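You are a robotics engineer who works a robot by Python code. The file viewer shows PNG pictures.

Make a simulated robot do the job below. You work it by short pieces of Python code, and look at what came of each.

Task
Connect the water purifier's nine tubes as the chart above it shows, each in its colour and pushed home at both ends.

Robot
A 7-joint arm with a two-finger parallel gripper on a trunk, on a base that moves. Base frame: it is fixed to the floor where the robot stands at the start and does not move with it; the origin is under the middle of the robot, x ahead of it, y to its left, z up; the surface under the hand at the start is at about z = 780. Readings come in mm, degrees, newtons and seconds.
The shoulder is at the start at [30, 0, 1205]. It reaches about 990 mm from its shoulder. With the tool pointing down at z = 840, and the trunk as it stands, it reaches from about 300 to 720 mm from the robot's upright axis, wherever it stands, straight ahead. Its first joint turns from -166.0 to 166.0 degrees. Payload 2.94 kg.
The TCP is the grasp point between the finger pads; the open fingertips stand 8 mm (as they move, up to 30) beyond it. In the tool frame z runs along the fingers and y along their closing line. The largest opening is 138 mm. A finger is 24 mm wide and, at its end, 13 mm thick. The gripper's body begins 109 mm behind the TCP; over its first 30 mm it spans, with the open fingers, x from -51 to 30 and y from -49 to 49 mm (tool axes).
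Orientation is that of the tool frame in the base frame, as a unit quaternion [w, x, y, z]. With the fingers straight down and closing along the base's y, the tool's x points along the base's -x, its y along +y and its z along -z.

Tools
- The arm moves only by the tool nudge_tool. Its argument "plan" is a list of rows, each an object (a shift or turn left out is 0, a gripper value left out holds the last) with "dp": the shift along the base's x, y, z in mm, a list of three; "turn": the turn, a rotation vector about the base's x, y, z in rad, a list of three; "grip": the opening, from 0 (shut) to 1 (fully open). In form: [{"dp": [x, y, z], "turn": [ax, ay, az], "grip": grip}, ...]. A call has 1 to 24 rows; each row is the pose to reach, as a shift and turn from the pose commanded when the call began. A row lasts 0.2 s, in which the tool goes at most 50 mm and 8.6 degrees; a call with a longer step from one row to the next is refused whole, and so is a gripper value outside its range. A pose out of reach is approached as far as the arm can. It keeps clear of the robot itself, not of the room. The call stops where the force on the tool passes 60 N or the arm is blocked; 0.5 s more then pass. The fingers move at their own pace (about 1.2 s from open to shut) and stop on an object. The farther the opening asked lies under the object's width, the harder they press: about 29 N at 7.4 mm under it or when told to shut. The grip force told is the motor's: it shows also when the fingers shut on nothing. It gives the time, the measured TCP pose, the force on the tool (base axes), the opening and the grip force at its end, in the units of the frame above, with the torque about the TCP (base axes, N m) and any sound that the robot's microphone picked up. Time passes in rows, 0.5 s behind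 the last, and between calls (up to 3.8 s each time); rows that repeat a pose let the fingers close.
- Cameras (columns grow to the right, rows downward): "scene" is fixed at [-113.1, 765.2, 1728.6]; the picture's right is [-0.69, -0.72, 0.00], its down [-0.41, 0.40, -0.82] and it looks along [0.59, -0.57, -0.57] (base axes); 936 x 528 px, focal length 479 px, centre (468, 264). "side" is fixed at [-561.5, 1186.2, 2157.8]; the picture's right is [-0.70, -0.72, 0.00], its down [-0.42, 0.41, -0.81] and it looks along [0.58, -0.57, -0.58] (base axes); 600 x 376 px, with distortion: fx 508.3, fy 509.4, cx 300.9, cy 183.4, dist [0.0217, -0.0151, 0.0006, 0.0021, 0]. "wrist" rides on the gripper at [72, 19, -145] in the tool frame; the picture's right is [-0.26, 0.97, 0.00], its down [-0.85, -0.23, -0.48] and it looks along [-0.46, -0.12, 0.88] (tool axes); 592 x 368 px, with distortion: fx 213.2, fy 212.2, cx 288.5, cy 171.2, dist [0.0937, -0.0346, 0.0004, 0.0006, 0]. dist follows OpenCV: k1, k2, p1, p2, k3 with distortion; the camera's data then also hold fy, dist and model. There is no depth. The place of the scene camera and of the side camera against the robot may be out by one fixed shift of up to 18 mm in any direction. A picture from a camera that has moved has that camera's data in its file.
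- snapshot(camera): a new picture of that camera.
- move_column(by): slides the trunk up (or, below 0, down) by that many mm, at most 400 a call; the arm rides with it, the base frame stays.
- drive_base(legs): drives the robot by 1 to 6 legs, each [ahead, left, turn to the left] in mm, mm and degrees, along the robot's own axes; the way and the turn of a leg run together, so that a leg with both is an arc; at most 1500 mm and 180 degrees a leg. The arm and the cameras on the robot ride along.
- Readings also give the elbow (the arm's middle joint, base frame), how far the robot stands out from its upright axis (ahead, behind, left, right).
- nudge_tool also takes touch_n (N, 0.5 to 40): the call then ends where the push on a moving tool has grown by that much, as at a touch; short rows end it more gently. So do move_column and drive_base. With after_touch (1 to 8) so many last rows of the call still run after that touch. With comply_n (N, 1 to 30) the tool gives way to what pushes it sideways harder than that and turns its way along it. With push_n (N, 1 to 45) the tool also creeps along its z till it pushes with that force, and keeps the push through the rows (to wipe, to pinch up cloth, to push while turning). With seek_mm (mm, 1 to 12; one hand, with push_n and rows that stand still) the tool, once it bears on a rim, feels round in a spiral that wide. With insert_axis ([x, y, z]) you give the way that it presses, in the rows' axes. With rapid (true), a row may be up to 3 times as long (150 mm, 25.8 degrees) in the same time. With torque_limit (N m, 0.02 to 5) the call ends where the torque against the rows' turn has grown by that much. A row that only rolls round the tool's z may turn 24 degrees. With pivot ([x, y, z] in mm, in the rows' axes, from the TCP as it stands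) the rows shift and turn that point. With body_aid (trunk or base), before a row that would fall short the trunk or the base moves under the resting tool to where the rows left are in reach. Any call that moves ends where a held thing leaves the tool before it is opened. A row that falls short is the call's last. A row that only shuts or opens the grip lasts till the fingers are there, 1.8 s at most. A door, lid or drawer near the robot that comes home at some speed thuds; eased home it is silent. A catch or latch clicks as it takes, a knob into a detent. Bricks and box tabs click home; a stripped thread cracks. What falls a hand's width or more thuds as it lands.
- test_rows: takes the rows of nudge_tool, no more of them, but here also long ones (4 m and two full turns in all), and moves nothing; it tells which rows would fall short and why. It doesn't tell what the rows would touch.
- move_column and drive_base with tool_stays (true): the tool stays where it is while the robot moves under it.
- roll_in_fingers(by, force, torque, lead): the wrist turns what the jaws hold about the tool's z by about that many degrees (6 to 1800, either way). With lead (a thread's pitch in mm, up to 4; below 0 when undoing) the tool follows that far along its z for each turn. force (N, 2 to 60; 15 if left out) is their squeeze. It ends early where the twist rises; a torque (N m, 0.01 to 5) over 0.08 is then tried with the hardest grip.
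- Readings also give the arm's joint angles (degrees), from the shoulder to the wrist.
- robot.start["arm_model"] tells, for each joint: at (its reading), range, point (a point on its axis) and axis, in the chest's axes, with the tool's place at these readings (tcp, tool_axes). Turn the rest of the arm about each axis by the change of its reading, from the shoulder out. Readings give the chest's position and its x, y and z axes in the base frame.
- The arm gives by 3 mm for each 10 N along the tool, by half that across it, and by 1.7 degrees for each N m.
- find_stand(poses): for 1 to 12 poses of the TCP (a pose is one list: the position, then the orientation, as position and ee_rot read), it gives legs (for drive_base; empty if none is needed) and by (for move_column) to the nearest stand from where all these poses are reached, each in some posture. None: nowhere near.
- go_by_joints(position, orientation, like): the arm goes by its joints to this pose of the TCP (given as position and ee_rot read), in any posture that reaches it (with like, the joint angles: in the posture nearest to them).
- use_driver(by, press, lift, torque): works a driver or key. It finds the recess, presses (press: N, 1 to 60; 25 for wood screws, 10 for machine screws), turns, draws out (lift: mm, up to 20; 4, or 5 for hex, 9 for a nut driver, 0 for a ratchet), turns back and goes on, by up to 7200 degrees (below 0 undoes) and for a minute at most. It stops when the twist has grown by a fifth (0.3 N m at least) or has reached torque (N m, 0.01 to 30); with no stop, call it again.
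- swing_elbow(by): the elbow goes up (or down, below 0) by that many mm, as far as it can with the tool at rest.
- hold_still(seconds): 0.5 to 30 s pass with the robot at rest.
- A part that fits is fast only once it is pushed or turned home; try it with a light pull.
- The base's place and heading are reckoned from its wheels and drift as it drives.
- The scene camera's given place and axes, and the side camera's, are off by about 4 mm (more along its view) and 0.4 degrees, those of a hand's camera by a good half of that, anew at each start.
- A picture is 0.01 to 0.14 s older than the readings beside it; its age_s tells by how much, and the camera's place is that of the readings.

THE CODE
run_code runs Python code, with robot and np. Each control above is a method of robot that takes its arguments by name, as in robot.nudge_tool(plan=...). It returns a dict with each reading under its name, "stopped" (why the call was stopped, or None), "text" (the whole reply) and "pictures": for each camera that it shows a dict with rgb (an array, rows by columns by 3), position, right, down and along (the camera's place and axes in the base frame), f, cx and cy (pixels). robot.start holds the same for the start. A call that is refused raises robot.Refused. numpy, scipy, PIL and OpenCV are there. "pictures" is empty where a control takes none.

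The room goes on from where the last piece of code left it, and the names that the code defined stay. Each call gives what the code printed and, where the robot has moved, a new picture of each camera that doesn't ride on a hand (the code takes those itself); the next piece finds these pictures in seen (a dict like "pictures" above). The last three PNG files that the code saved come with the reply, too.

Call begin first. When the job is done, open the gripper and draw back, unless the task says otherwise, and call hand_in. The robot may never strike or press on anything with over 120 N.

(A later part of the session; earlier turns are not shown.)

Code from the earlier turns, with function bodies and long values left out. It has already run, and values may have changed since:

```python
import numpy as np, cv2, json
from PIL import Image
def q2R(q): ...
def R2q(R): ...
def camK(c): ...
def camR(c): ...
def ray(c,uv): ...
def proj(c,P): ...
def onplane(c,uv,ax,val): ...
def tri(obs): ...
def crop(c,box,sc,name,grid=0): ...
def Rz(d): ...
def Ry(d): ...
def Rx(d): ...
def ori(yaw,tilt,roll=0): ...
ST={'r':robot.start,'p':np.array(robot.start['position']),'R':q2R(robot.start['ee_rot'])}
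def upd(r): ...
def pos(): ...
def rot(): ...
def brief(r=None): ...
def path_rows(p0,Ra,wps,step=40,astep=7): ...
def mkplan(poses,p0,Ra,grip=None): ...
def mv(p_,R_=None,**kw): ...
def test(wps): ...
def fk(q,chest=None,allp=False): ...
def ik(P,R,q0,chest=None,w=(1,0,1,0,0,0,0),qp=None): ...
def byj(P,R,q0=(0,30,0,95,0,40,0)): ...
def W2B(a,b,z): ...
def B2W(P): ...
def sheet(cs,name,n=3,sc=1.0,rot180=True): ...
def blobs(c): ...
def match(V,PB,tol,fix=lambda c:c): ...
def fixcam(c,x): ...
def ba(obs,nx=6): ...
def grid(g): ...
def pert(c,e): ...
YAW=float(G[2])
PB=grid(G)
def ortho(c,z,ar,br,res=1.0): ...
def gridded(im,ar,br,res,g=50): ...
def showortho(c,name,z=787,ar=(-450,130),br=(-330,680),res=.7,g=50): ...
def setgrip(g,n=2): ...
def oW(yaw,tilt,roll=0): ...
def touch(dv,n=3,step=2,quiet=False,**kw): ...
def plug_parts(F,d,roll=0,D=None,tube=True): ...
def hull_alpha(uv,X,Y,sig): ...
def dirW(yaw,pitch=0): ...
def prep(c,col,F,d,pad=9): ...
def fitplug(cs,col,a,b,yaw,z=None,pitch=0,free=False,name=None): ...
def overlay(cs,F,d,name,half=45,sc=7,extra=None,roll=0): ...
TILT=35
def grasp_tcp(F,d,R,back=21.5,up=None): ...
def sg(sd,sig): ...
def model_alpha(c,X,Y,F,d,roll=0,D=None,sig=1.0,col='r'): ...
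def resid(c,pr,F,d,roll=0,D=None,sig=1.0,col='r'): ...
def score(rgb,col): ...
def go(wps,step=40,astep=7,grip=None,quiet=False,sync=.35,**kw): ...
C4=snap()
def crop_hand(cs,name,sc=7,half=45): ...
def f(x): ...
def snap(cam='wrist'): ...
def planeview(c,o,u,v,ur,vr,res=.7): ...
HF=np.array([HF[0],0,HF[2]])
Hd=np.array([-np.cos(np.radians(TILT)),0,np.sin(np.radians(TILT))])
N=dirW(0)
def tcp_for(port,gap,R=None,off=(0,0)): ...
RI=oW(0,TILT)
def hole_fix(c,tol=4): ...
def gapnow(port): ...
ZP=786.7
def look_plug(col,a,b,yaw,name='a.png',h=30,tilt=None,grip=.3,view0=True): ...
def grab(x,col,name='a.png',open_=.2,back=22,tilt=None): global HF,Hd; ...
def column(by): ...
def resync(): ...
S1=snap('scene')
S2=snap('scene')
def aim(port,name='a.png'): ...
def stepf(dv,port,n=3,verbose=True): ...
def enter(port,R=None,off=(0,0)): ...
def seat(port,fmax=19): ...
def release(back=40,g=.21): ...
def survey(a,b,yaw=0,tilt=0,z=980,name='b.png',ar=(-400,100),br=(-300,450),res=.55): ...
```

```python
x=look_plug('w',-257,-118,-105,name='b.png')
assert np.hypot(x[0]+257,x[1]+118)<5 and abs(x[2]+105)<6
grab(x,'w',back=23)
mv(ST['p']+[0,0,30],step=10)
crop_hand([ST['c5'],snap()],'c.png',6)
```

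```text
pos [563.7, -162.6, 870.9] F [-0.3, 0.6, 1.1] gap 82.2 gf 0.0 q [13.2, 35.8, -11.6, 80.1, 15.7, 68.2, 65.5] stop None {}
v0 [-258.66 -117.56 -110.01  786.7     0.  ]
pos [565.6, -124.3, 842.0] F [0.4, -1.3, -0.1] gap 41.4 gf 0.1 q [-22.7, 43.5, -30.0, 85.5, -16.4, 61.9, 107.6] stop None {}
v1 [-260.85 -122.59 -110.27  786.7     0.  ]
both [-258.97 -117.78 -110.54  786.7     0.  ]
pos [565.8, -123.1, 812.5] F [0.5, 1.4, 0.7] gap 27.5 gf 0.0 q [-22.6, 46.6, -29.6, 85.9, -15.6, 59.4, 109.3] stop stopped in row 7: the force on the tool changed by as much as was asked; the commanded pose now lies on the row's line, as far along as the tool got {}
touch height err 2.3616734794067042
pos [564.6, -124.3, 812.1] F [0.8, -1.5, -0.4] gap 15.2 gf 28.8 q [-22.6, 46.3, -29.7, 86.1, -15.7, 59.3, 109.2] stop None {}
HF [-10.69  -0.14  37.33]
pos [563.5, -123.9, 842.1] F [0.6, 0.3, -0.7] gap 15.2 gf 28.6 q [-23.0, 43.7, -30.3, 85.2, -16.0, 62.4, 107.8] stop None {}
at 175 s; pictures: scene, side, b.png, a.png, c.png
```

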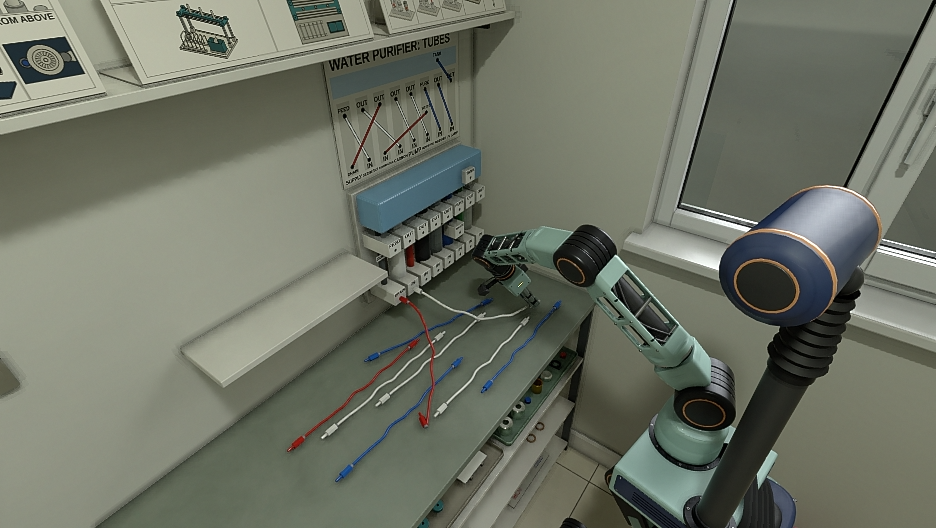

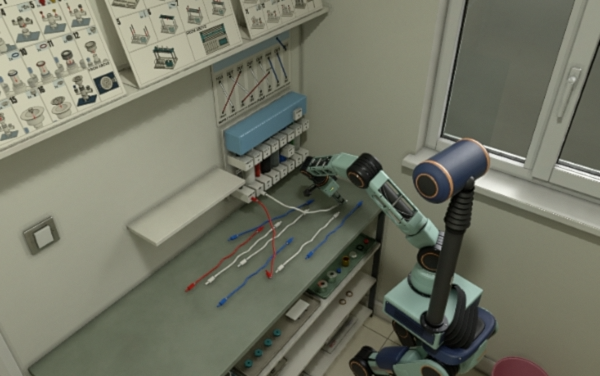

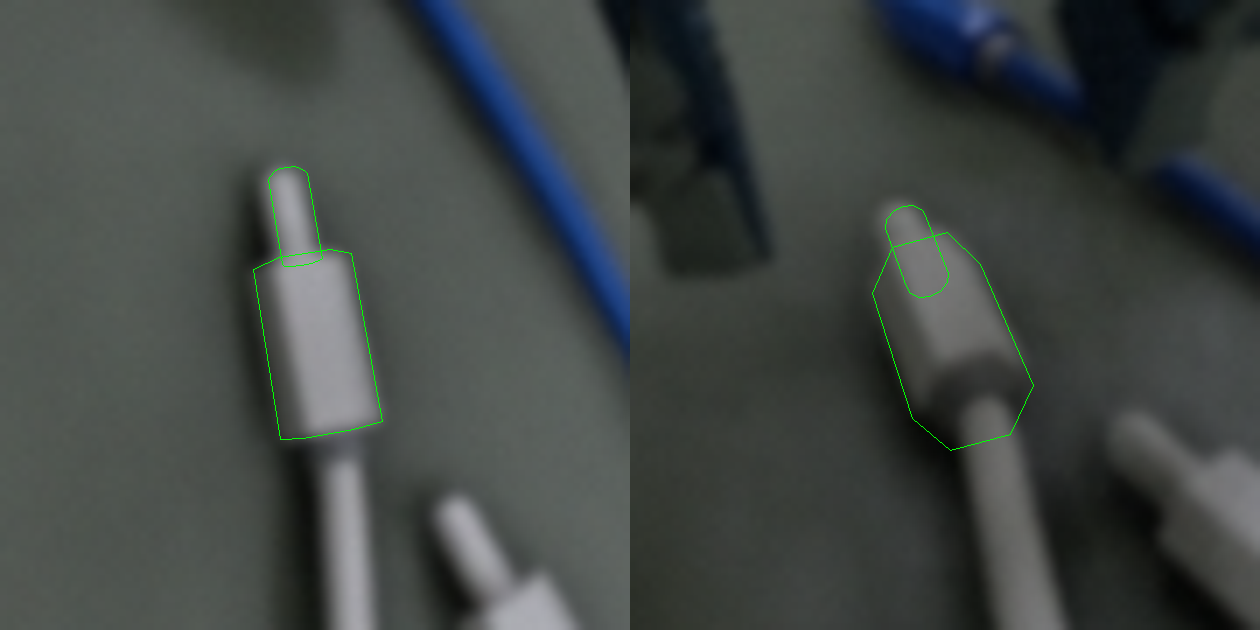

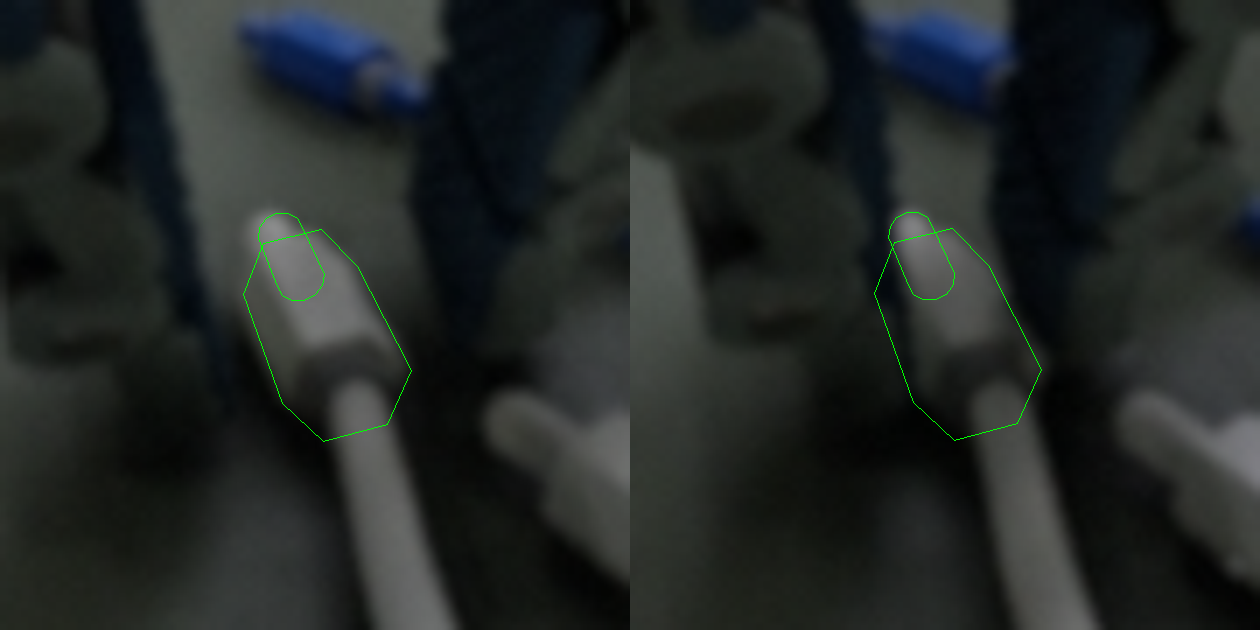

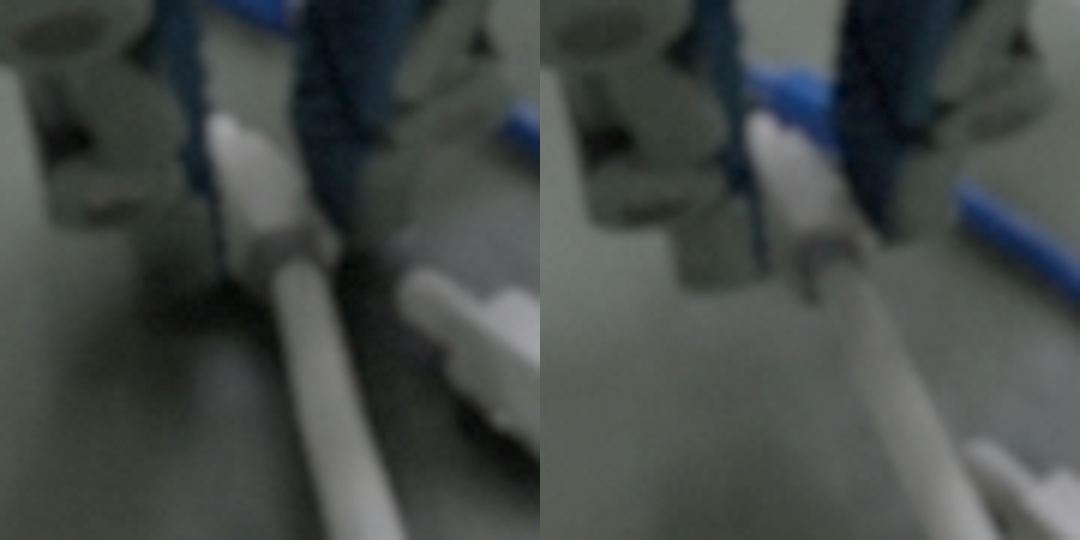

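```python
go([(W2B(-240,-60,930),oW(-90,TILT)),(W2B(-210,40,1030),oW(-45,TILT))],step=15,astep=5)
S1=snap('scene')
go([(W2B(-150,160,1085),oW(-10,TILT)),(tcp_for('T1',60),RI),(tcp_for('T1',45),RI)],step=15,astep=5)
S2=snap('scene')
aim('T1')
Image.fromarray(np.hstack([S1['rgb'][150:480,330:630],S2['rgb'][150:480,330:630]])).resize((1500,825),Image.BICUBIC).save('b.png')
```

```text
pos [581.4, 11.8, 1028.5] F [0.1, 0.1, 0.2] gap 15.2 gf 28.9 q [-31.7, 9.9, -20.7, 100.1, -28.5, 48.8, 61.6] stop None {}
pos [687.0, 180.2, 1086.5] F [-1.2, -0.2, -0.8] gap 15.2 gf 28.9 q [-21.1, 23.3, -6.2, 71.5, -1.5, 50.2, 6.7] stop None {}
holes 13 true-cmd in W [-0.62 -0.18 -3.13]
at 182 s; pictures: scene, side, a.png, b.png
```

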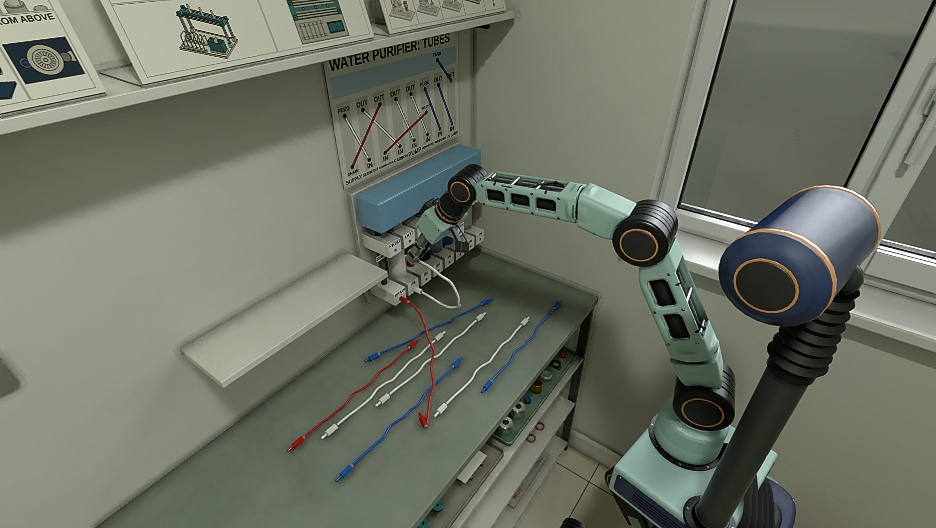

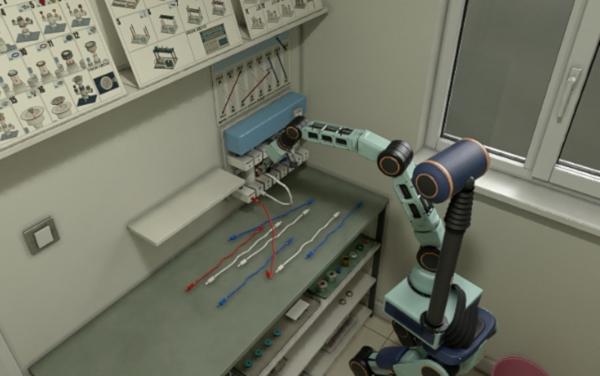

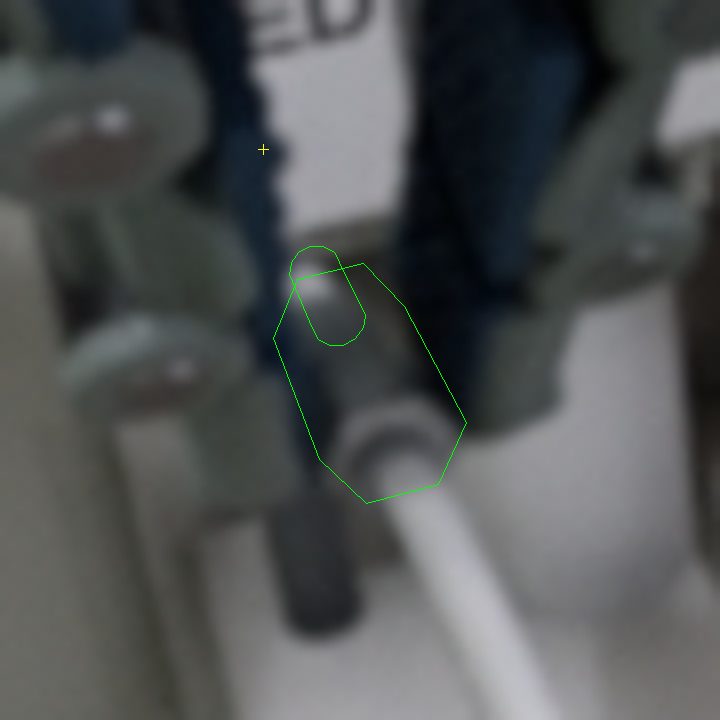

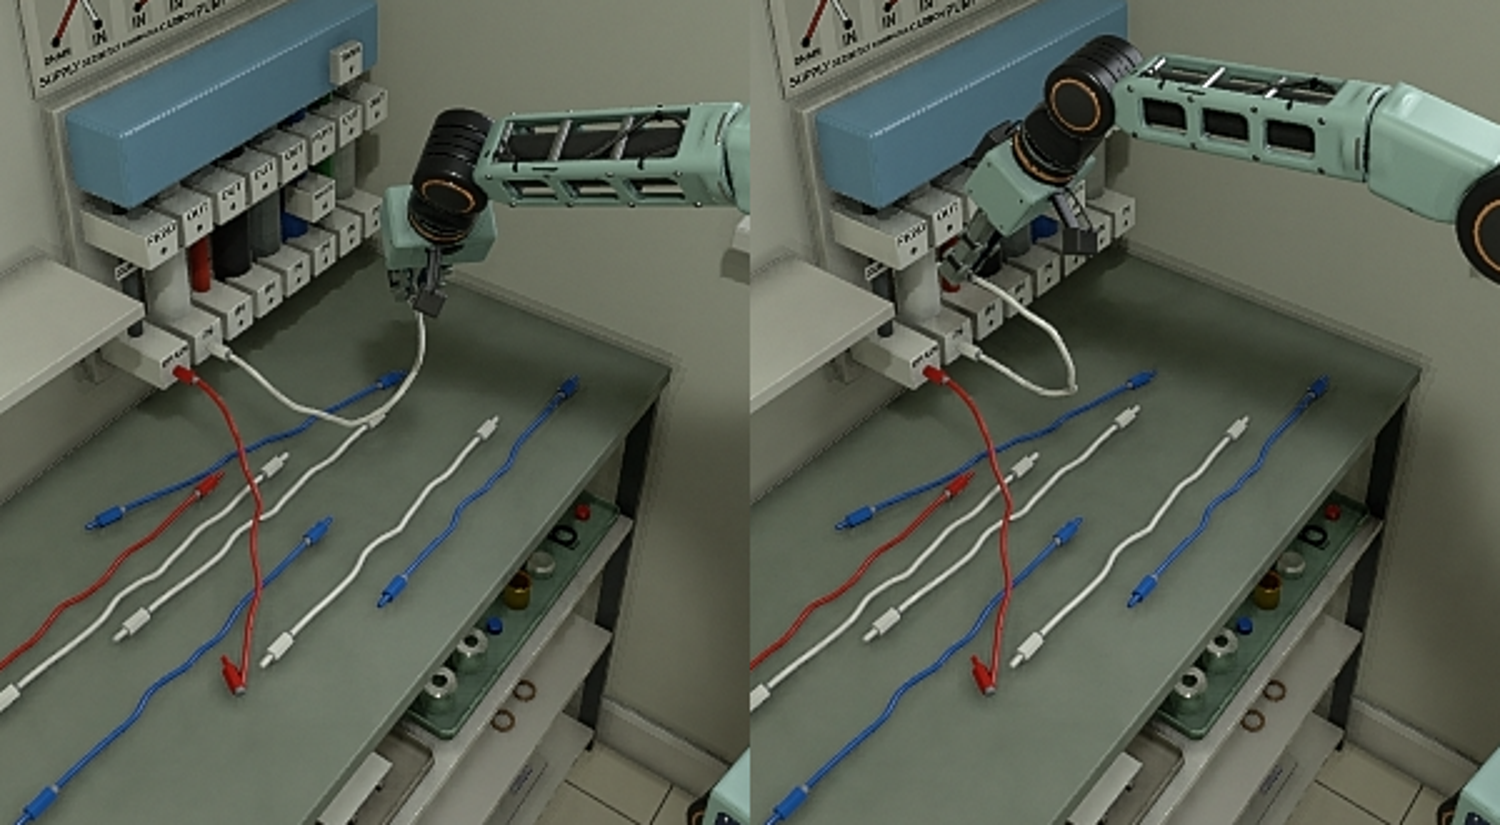

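```python
mv(tcp_for('T1',42),RI,sync=0); aim('T1')
if enter('T1',off=(0,.7)) and seat('T1'):
    release(); crop_hand([ST['cr']],'c.png',6,70)
```

```text
pos [690.3, 181.3, 1089.3] F [-0.2, 0.4, -1.3] gap 15.2 gf 28.5 q [-21.0, 24.0, -6.2, 69.9, -1.4, 51.2, 6.6] stop None {}
holes 13 true-cmd in W [-1.22 -0.7   1.74]
first touch [-9.81 -0.81  1.76] [-0.65 -0.8  -0.7 ] True
 cmd -7.3 meas [-7.7 -1.4  1.2] F [-2.4 -1.2 -0. ] gap 15.2  
 cmd -4.8 meas [-6.2 -1.7  0.3] F [-3.7 -2.4 -0.4] gap 15.2  
 cmd -2.3 meas [-3.3 -1.6  0.8] F [-3.6 -2.3  0.9] gap 15.2  
 cmd -0.5 meas [-3.1 -1.6  0.8] F [-4.5 -2.9  0.1] gap 15.2  
 cmd 1.3 meas [-1.3 -0.4 -0. ] F [-8.  -2.7 -0.8] gap 15.2  
 cmd 3.1 meas [-1.2 -0.8  0.8] F [-10.3  -2.   -1.1] gap 15.2  
 cmd 4.9 meas [ 0.7 -0.2  0.7] F [-13.5  -2.   -0.5] gap 15.2  
 cmd 6.7 meas [ 4.3 -0.6  1.6] F [-9.6 -2.3 -0.9] gap 15.2  snap
 cmd 8.5 meas [ 4.6 -0.7  1.4] F [-12.3  -2.4  -1.6] gap 15.2  
 cmd 10.3 meas [ 3.1 -0.3  3.1] F [-15.2  -2.   -1.5] gap 15.2  
 cmd 12.1 meas [ 3.2 -0.1  3. ] F [-19.6  -2.5  -0.2] gap 15.2  
 cmd 3.9 meas [ 3.5 -0.8  1.3] F [-2.5 -2.3 -1.5] gap 15.2  
 cmd 2.4 meas [ 3.5 -1.   1.2] F [ 1.1 -1.7 -0.2] gap 15.2  
 cmd 0.9 meas [ 3.6 -0.9  1.3] F [ 4.2 -2.2 -0.1] gap 15.2  
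 cmd -0.6 meas [ 3.5 -0.8  1.2] F [ 8.4 -2.4  0.5] gap 15.2  
 cmd 2.9 meas [ 3.5 -1.   1.4] F [ 2.4 -1.8 -1. ] gap 15.2  
heard ['snap'] holds True depth 3.1654895552442612
pos [713.4, 185.9, 1120.1] F [-0.6, -0.1, -0.7] gap 29.0 gf 0.1 q [-19.8, 29.4, -5.7, 56.3, -0.7, 59.6, 5.9] stop None {}
at 201 s; pictures: scene, side, a.png, c.png
```

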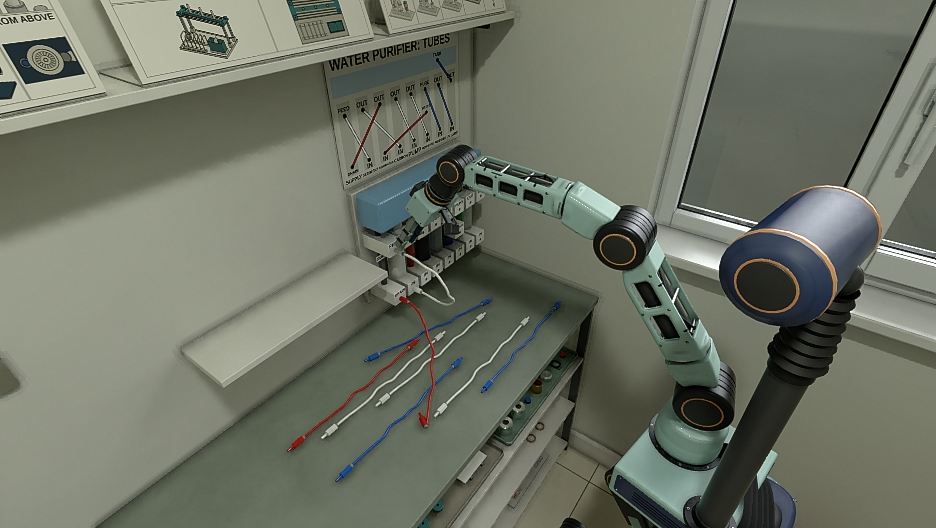

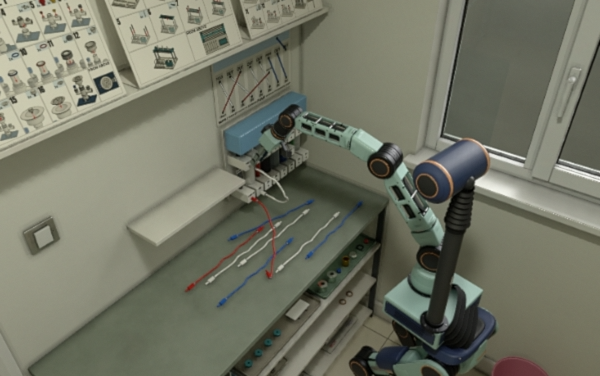

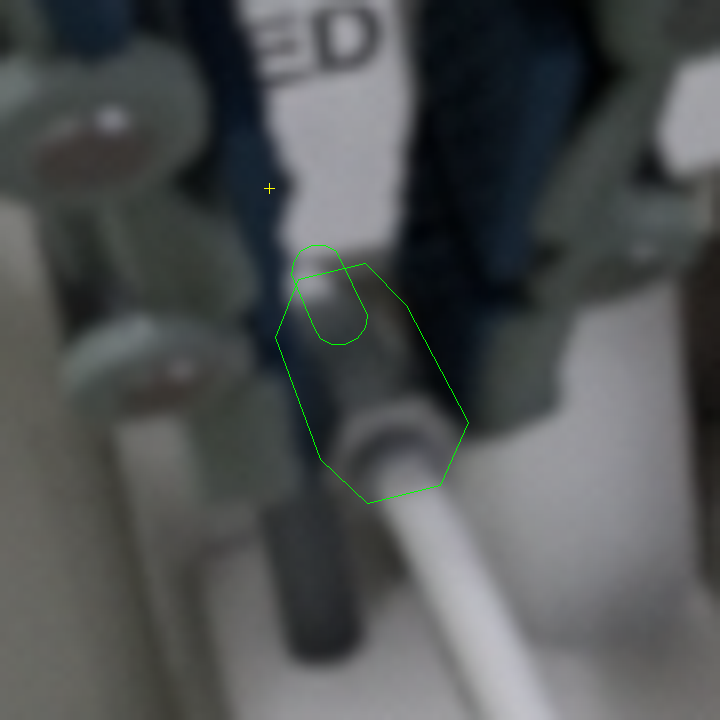

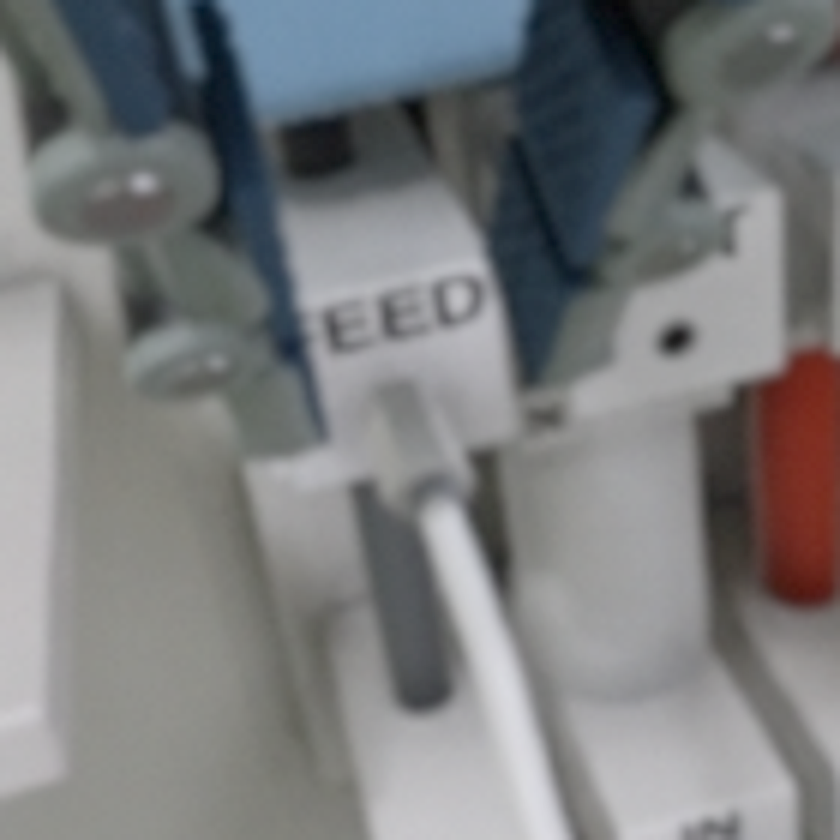

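```python
mv(W2B(-150,150,1150),RI,step=25)
mv(W2B(-230,110,1060),oW(0,10),grip=1.0); c1=snap()
Image.fromarray(c1['rgb'][::-1,::-1]).resize((1480,920),Image.BICUBIC).save('a.png')
mv(W2B(-200,-20,1020),oW(70,40)); c2=snap()
Image.fromarray(c2['rgb'][::-1,::-1]).resize((1480,920),Image.BICUBIC).save('b.png')
S=snap('scene');crop(S,(340,200,540,400),5,'c.png',20)
```

```text
pos [619.9, 129.8, 1150.2] F [-0.2, -0.8, -0.3] gap 29.0 gf 0.0 q [-18.1, 10.4, -5.9, 78.7, -0.6, 55.8, 2.8] stop None {}
pos [549.8, 75.7, 1061.4] F [0.4, -0.1, 0.3] gap 137.8 gf 0.0 q [-13.2, 15.0, -6.8, 80.1, 2.9, 75.0, -4.0] stop None {}
pos [600.2, -46.7, 1021.2] F [-0.9, 0.3, -0.6] gap 137.8 gf 0.2 q [24.0, 34.6, 3.3, 66.4, 37.0, 88.6, -105.7] stop None {}
at 206 s; pictures: scene, side, a.png, b.png, c.png
```

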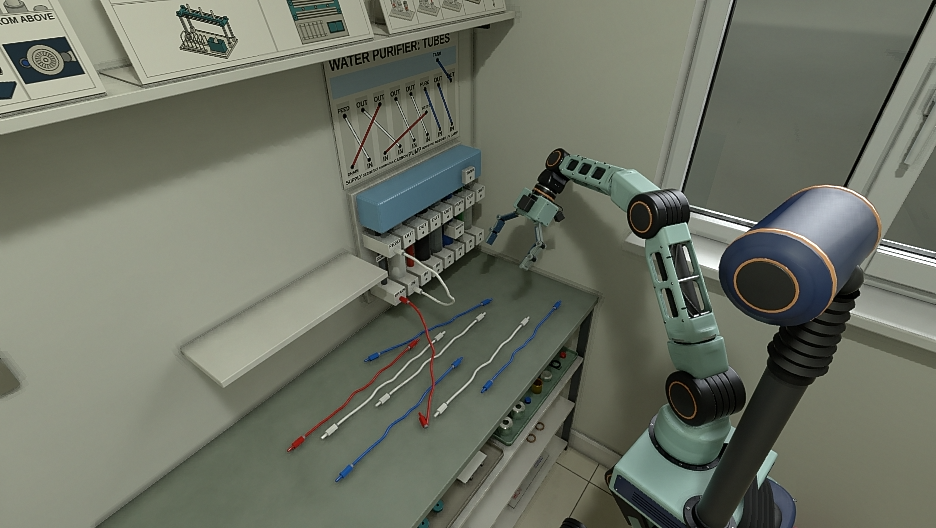

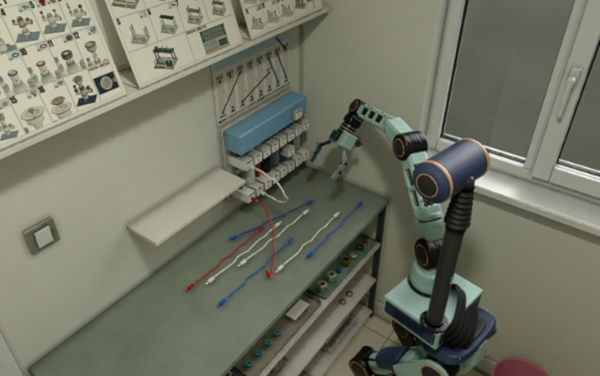

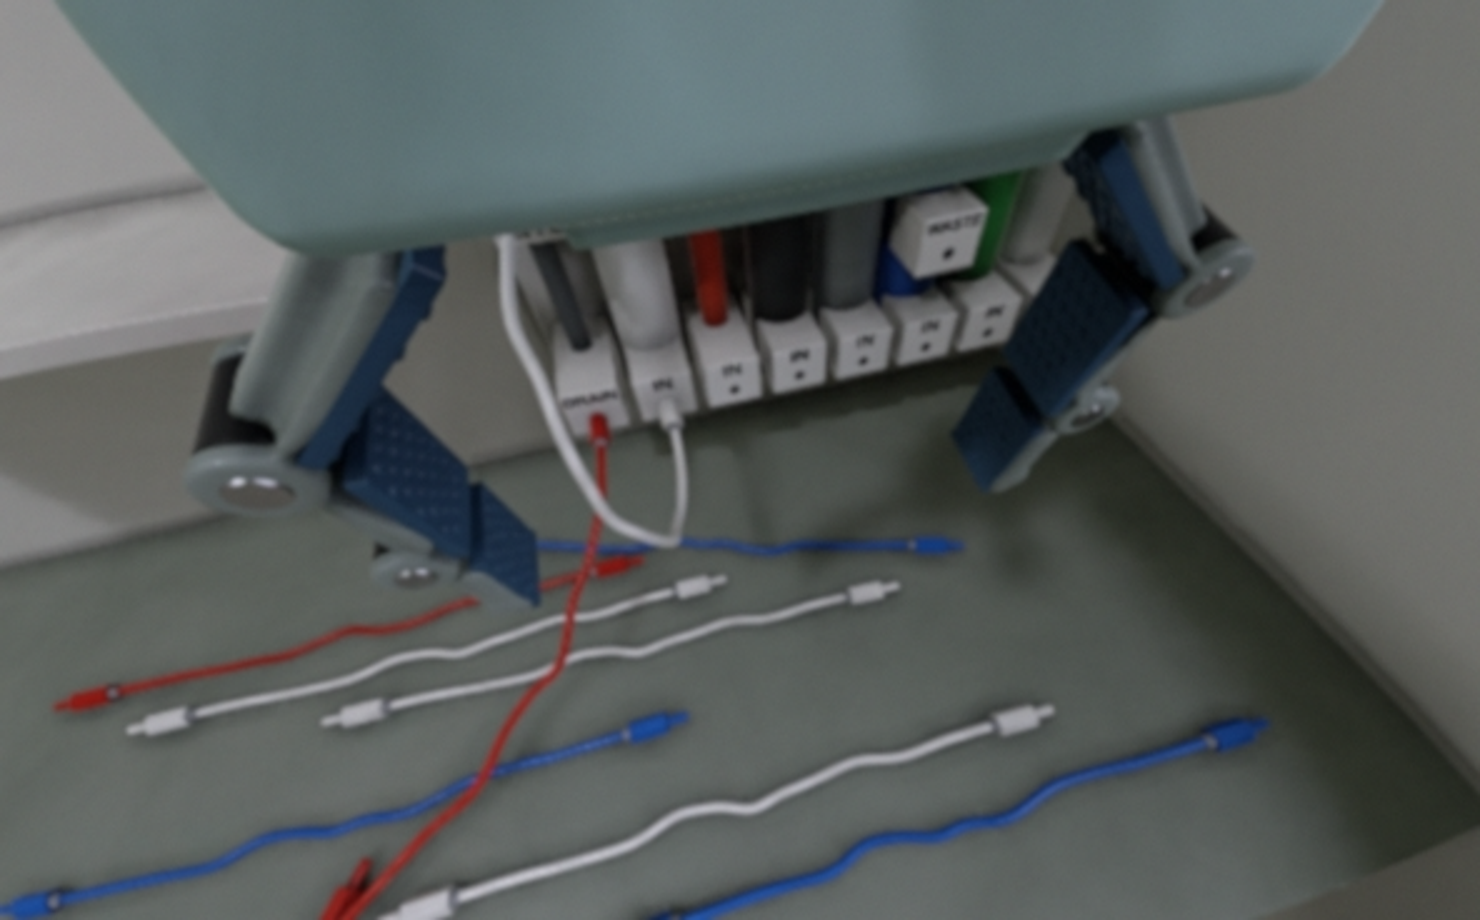

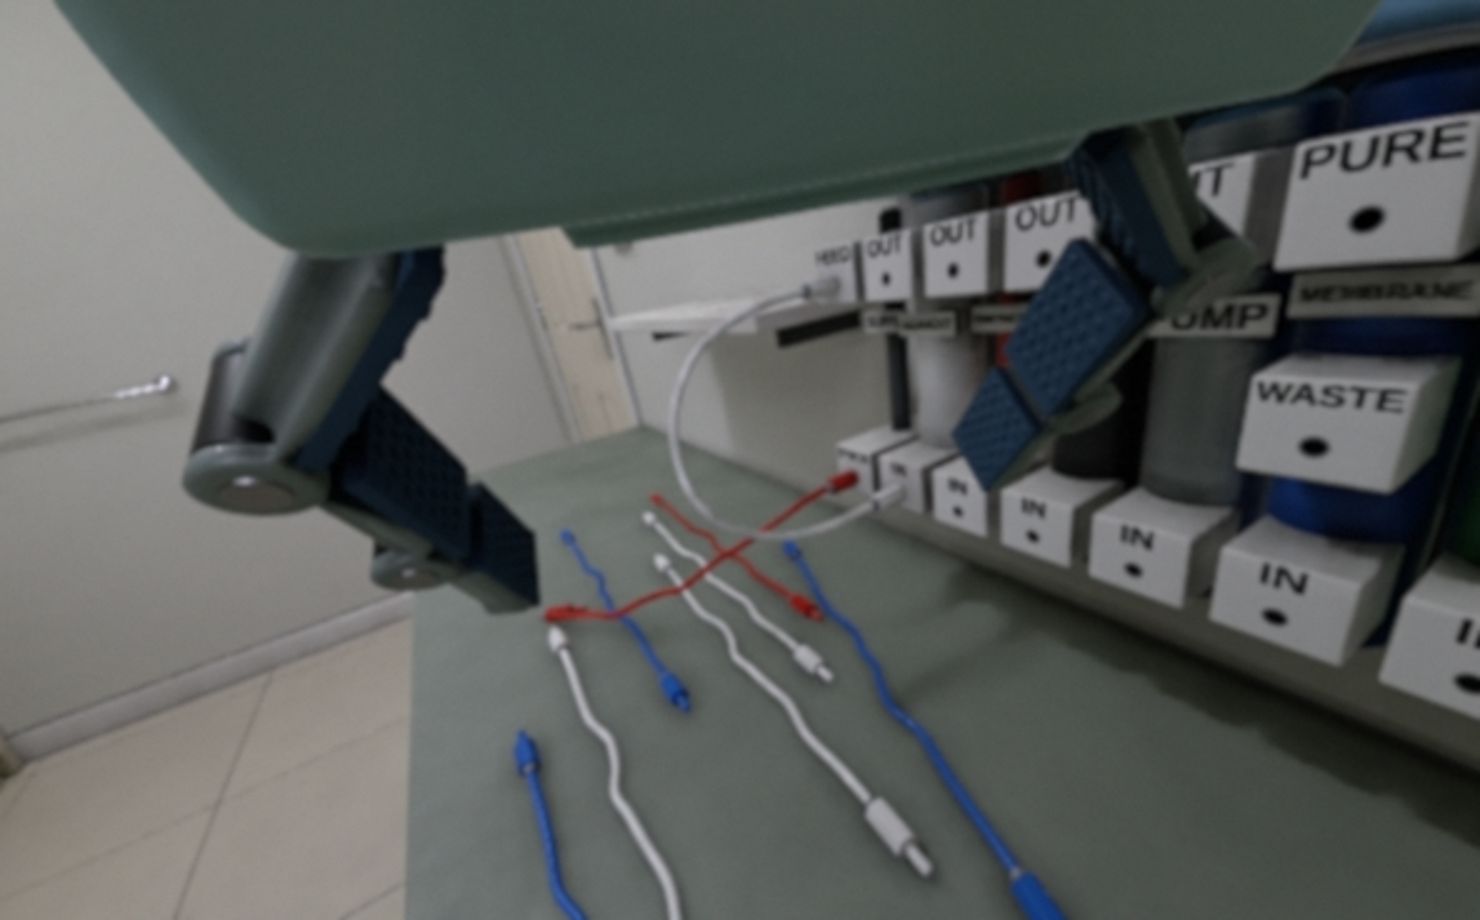

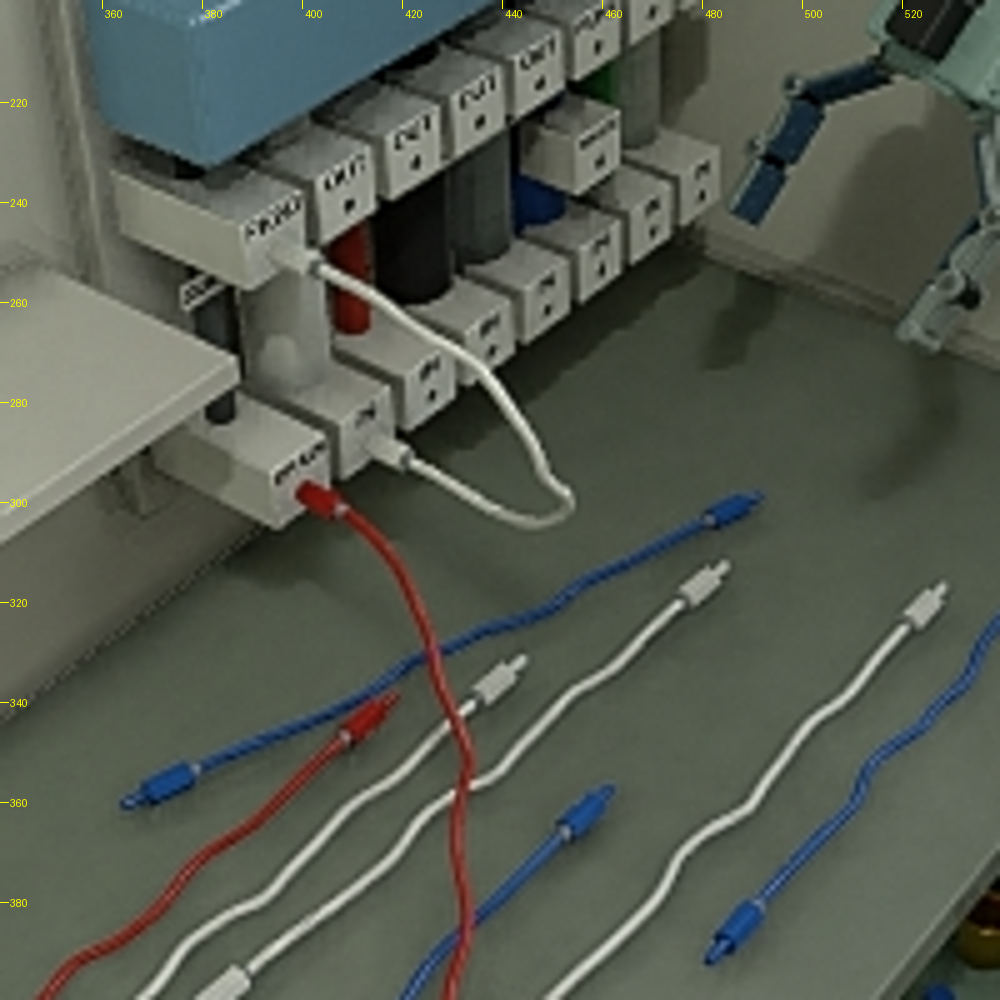

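```python
def onW(c,uv,ax,val):
    o,v=ray(c,uv);o=B2W(o);v=v@Rz(YAW); return o+v*(val-o[ax])/v[ax]
p0=onW(S,(347,252),0,105);print('back right',p0)
for uv in [(386.5,271),(222,381),(181,347)]: print(onW(S,uv,2,p0[2]))
for uv in [(0,128),(300,62),(513,14)]: print('upper shelf',onW(S,uv,0,-60),onW(S,uv,0,-100))
ch=np.array(ST['r']['chest position'])
for yaw,tilt in [(90,35),(60,35),(50,35),(60,45),(50,45),(70,50)]:
    R=oW(yaw,tilt);P=grasp_tcp(W2B(-54,617,ZP),dirW(yaw),R)
    q,e=ik(P,R,[-40,60,0,40,0,50,0]);pts=fk(q,allp=True)[2]
    print(yaw,tilt,q.round(0),round(e,1),'wrist',B2W(pts[5]).round(0),'elbow',B2W(pts[3]).round(0))
```

```text
back right [ 105.    258.39 1054.49]
[ -39.12  262.91 1054.49]
[ -42.53  691.55 1054.49]
[ 106.7   688.92 1054.49]
upper shelf [ -60.    801.11 1549.02] [-100.    807.75 1557.93]
upper shelf [ -60.    409.83 1553.2 ] [-100.    438.69 1561.87]
upper shelf [ -60.   -246.09 1562.8 ] [-100.   -179.97 1570.92]
90 35 [-30.  83.  42.  11. -10.  69. -67.] 39.2 wrist [-103.  414. 1027.] elbow [-424.  273. 1007.]
60 35 [-35.  68.  11.  38.  12.  46. -39.] 0.0 wrist [-146.  457. 1035.] elbow [-444.  279. 1092.]
50 35 [-36.  64.  14.  46.   0.  38. -22.] 0.0 wrist [-172.  476. 1035.] elbow [-454.  281. 1116.]
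60 45 [-30.  61.  14.  57.  29.  28. -59.] 0.0 wrist [-167.  421. 1003.] elbow [-446.  249. 1130.]
50 45 [-32.  58.  16.  64.  13.  18. -36.] 0.0 wrist [-199.  444. 1003.] elbow [-457.  254. 1148.]
70 50 [-28.  65.  12.  51.  45.  38. -81.] 0.0 wrist [-138.  387.  984.] elbow [-432.  238. 1106.]
at 206 s; pictures: none, as the robot has not moved
```

```python
go([(W2B(-280,200,1050),oW(55,TILT)),(W2B(-260,450,980),oW(55,TILT)),(W2B(-150,560,900),oW(55,TILT))],grip=.4,step=35)
R_=oW(55,TILT);Cc=W2B(-54,603,ZP)
P_=grasp_tcp(Cc+13*dirW(55),dirW(55),R_,back=20)
mv(P_+[0,0,45],R_,step=20)
c=snap();x=fitplug([c],'r',-54,616,90,z=ZP,name='a.png');print(x)
Image.fromarray(c['rgb'][::-1,::-1]).resize((1184,736),Image.BICUBIC).save('c.png')
```

```text
pos [549.8, 533.0, 898.6] F [-0.9, 0.0, -0.4] gap 55.1 gf 0.0 q [-32.3, 42.9, 14.6, 71.2, 7.1, 35.4, -29.7] stop None {}
pos [629.8, 580.2, 856.3] F [0.9, 0.4, 0.1] gap 55.1 gf 0.0 q [-35.6, 65.3, 12.7, 35.0, 5.0, 48.7, -29.7] stop None {}
[-54.94 614.96  89.8  786.7    0.  ]
at 212 s; pictures: scene, side, a.png, c.png
```

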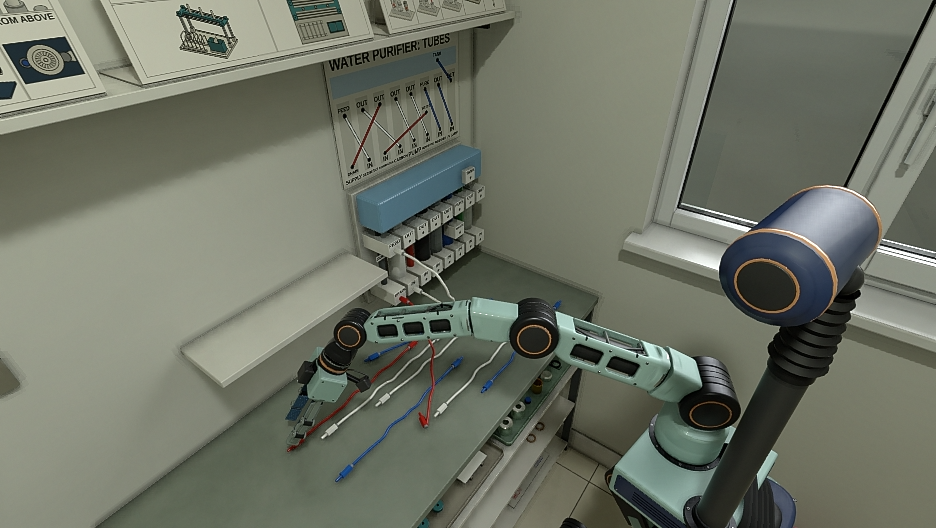

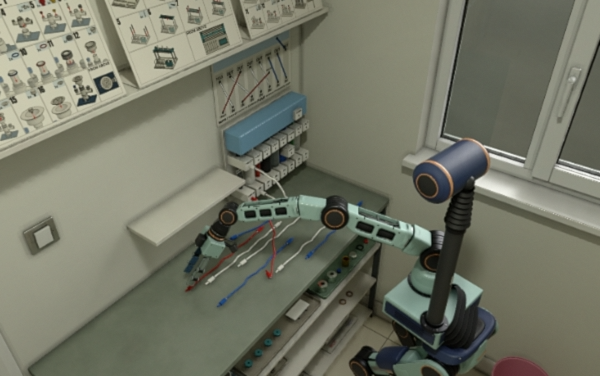

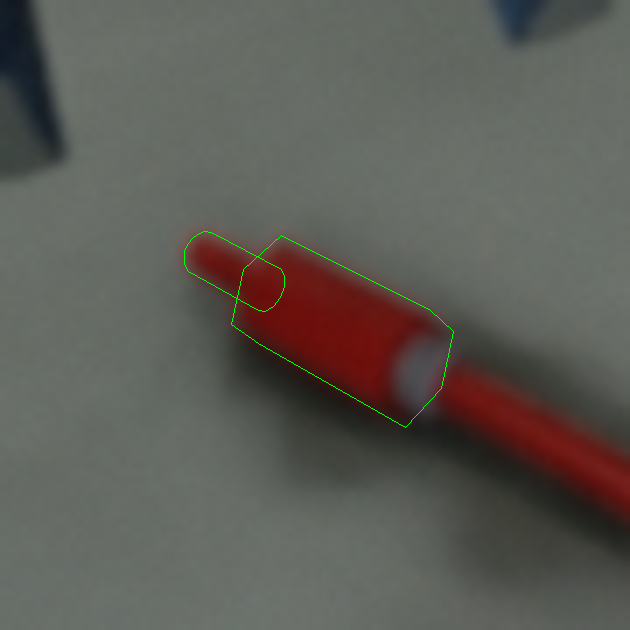

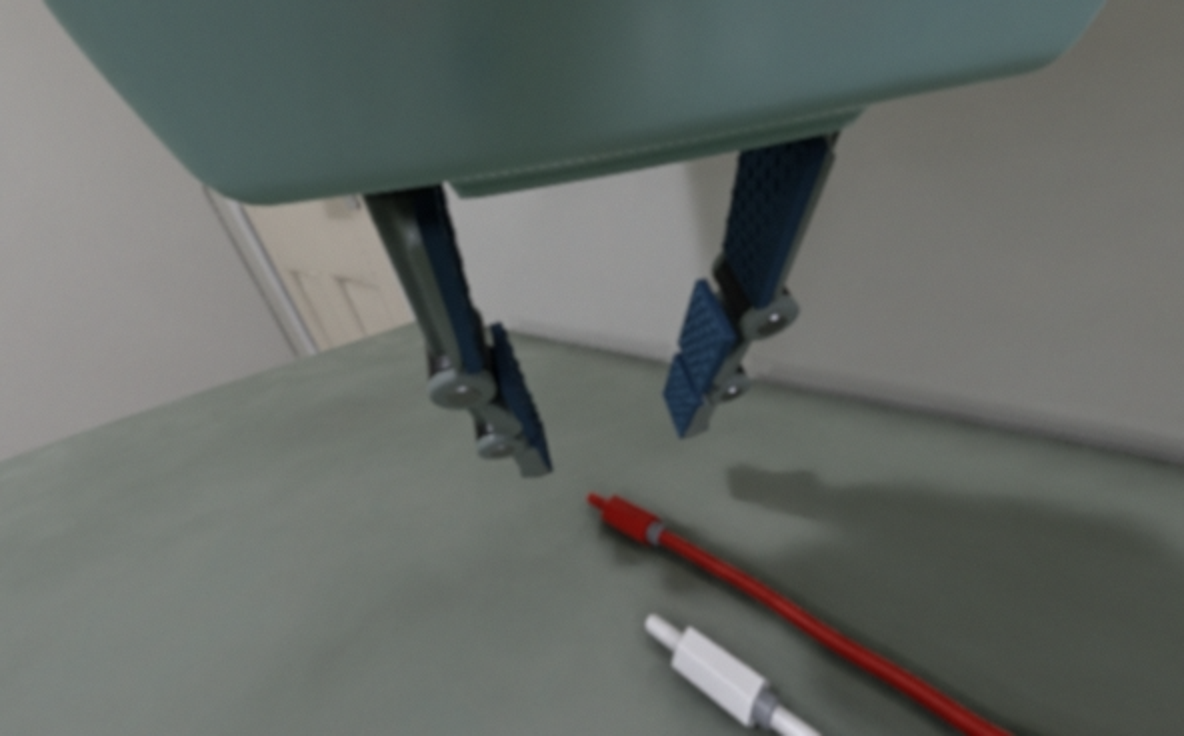

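```python
Cc=W2B(x[0],x[1],ZP)-15*dirW(x[2])
P_=grasp_tcp(Cc+15*dirW(55),dirW(55),R_,back=19)
mv(P_+[0,0,20],R_,grip=.32,quiet=True);mv(P_+[0,0,6],R_,step=8,quiet=True)
touch([0,0,-11],2.5,1.5); mv(ST['p']+[0,0,2],sync=0,quiet=True)
ca=snap();setgrip(.2,2);setgrip(.1,3);brief();cb=snap();setgrip(.22,2);cc=snap()
g=B2W(Cc+15*dirW(55))
x=fitplug([cc],'r',g[0],g[1],55,z=ZP,name='a.png');print(g,x)
crop_hand([ca,cb,cc],'c.png',5,55)
print('ref',fitplug([C4],'r',-224.7,21,-89.5,z=ZP))
```

```text
pos [628.6, 579.5, 811.7] F [-1.1, 0.2, 1.9] gap 43.9 gf 0.0 q [-35.0, 67.1, 13.3, 39.3, 5.2, 42.9, -31.2] stop stopped in row 8: the force on the tool changed by as much as was asked; the commanded pose now lies on the row's line, as far along as the tool got {}
pos [629.5, 578.7, 814.8] F [0.5, 1.6, 3.5] gap 16.7 gf 7.4 q [-34.9, 66.7, 13.5, 39.7, 5.2, 42.6, -31.3] stop None {}
[-46.39 612.25 786.7 ] [-57.24 614.01  82.4  786.7    0.  ]
ref [-223.8    21.46  -89.63  786.7     0.  ]
at 219 s; pictures: scene, side, a.png, c.png
```

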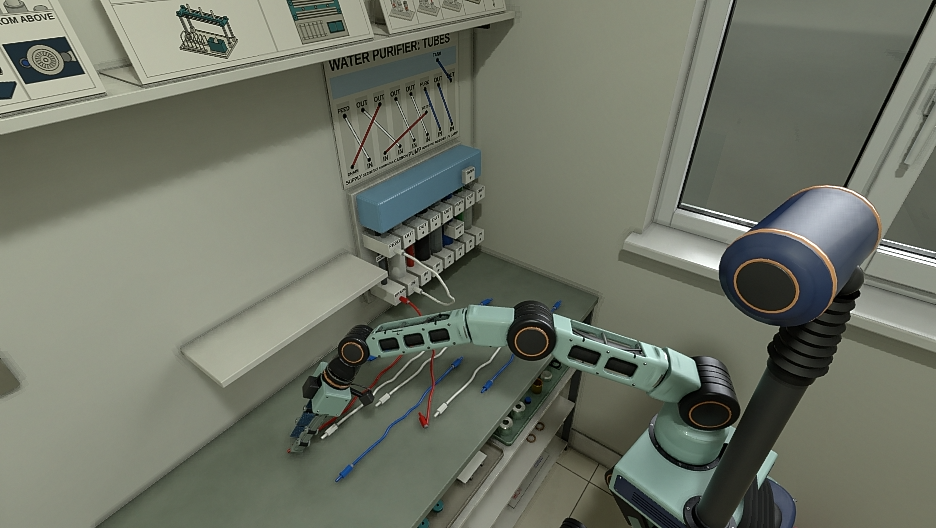

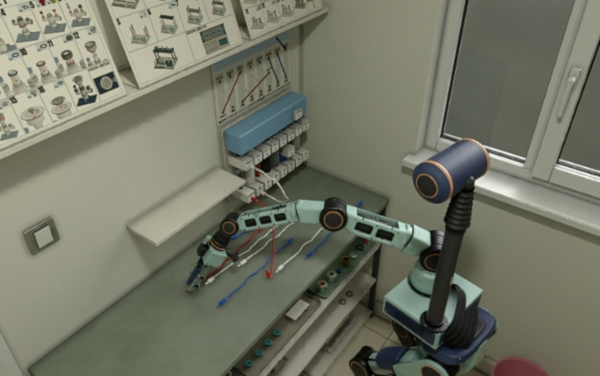

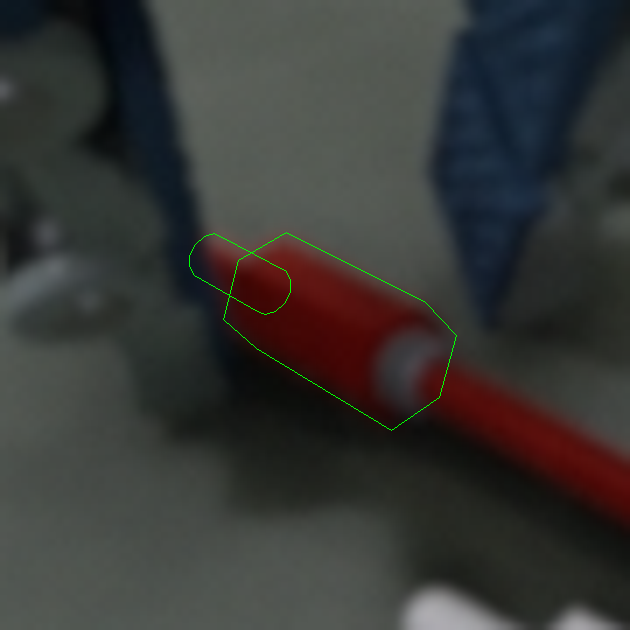

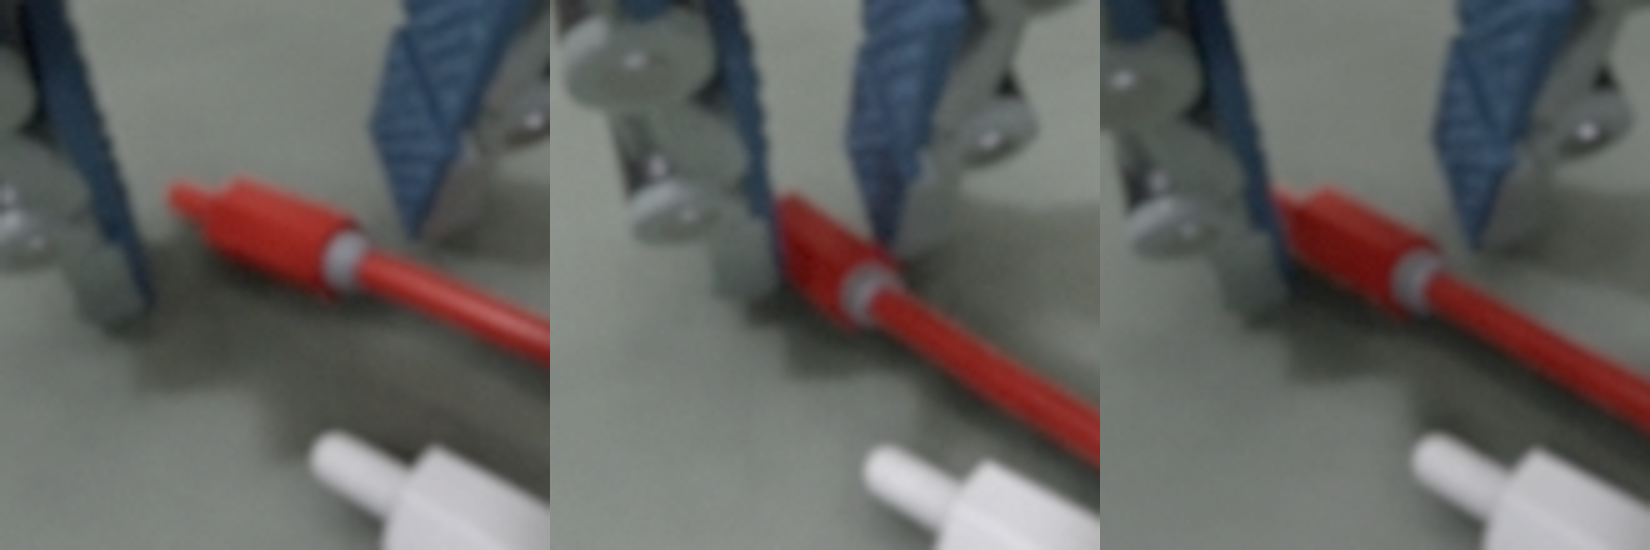

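```python
setgrip(0,3);brief()
z0=ST['p'][2]
mv(ST['p']+[0,0,50],step=10)
c1=snap()
go([(W2B(-160,600,z0+70),oW(75,TILT)),(W2B(-270,545,z0+60),oW(110,TILT))],step=20,astep=5)
c2=snap()
crop_hand([c1,c2],'c.png',6,55)
S=snap('scene');crop(S,(270,280,570,520),4,'b.png')
```

```text
pos [627.6, 579.0, 814.6] F [-0.2, -1.2, 3.3] gap 14.8 gf 28.7 q [-34.9, 66.7, 13.5, 39.5, 5.3, 43.0, -31.3] stop None {}
pos [628.4, 578.6, 864.3] F [-0.6, -0.2, -0.4] gap 13.8 gf 28.7 q [-35.4, 64.6, 13.0, 35.5, 4.9, 48.9, -29.6] stop None {}
pos [432.6, 499.9, 872.9] F [0.3, -0.3, -0.2] gap 13.8 gf 28.8 q [-15.2, 49.5, 38.8, 72.5, 6.9, 58.1, -82.5] stop None {}
at 225 s; pictures: scene, side, c.png, b.png
```

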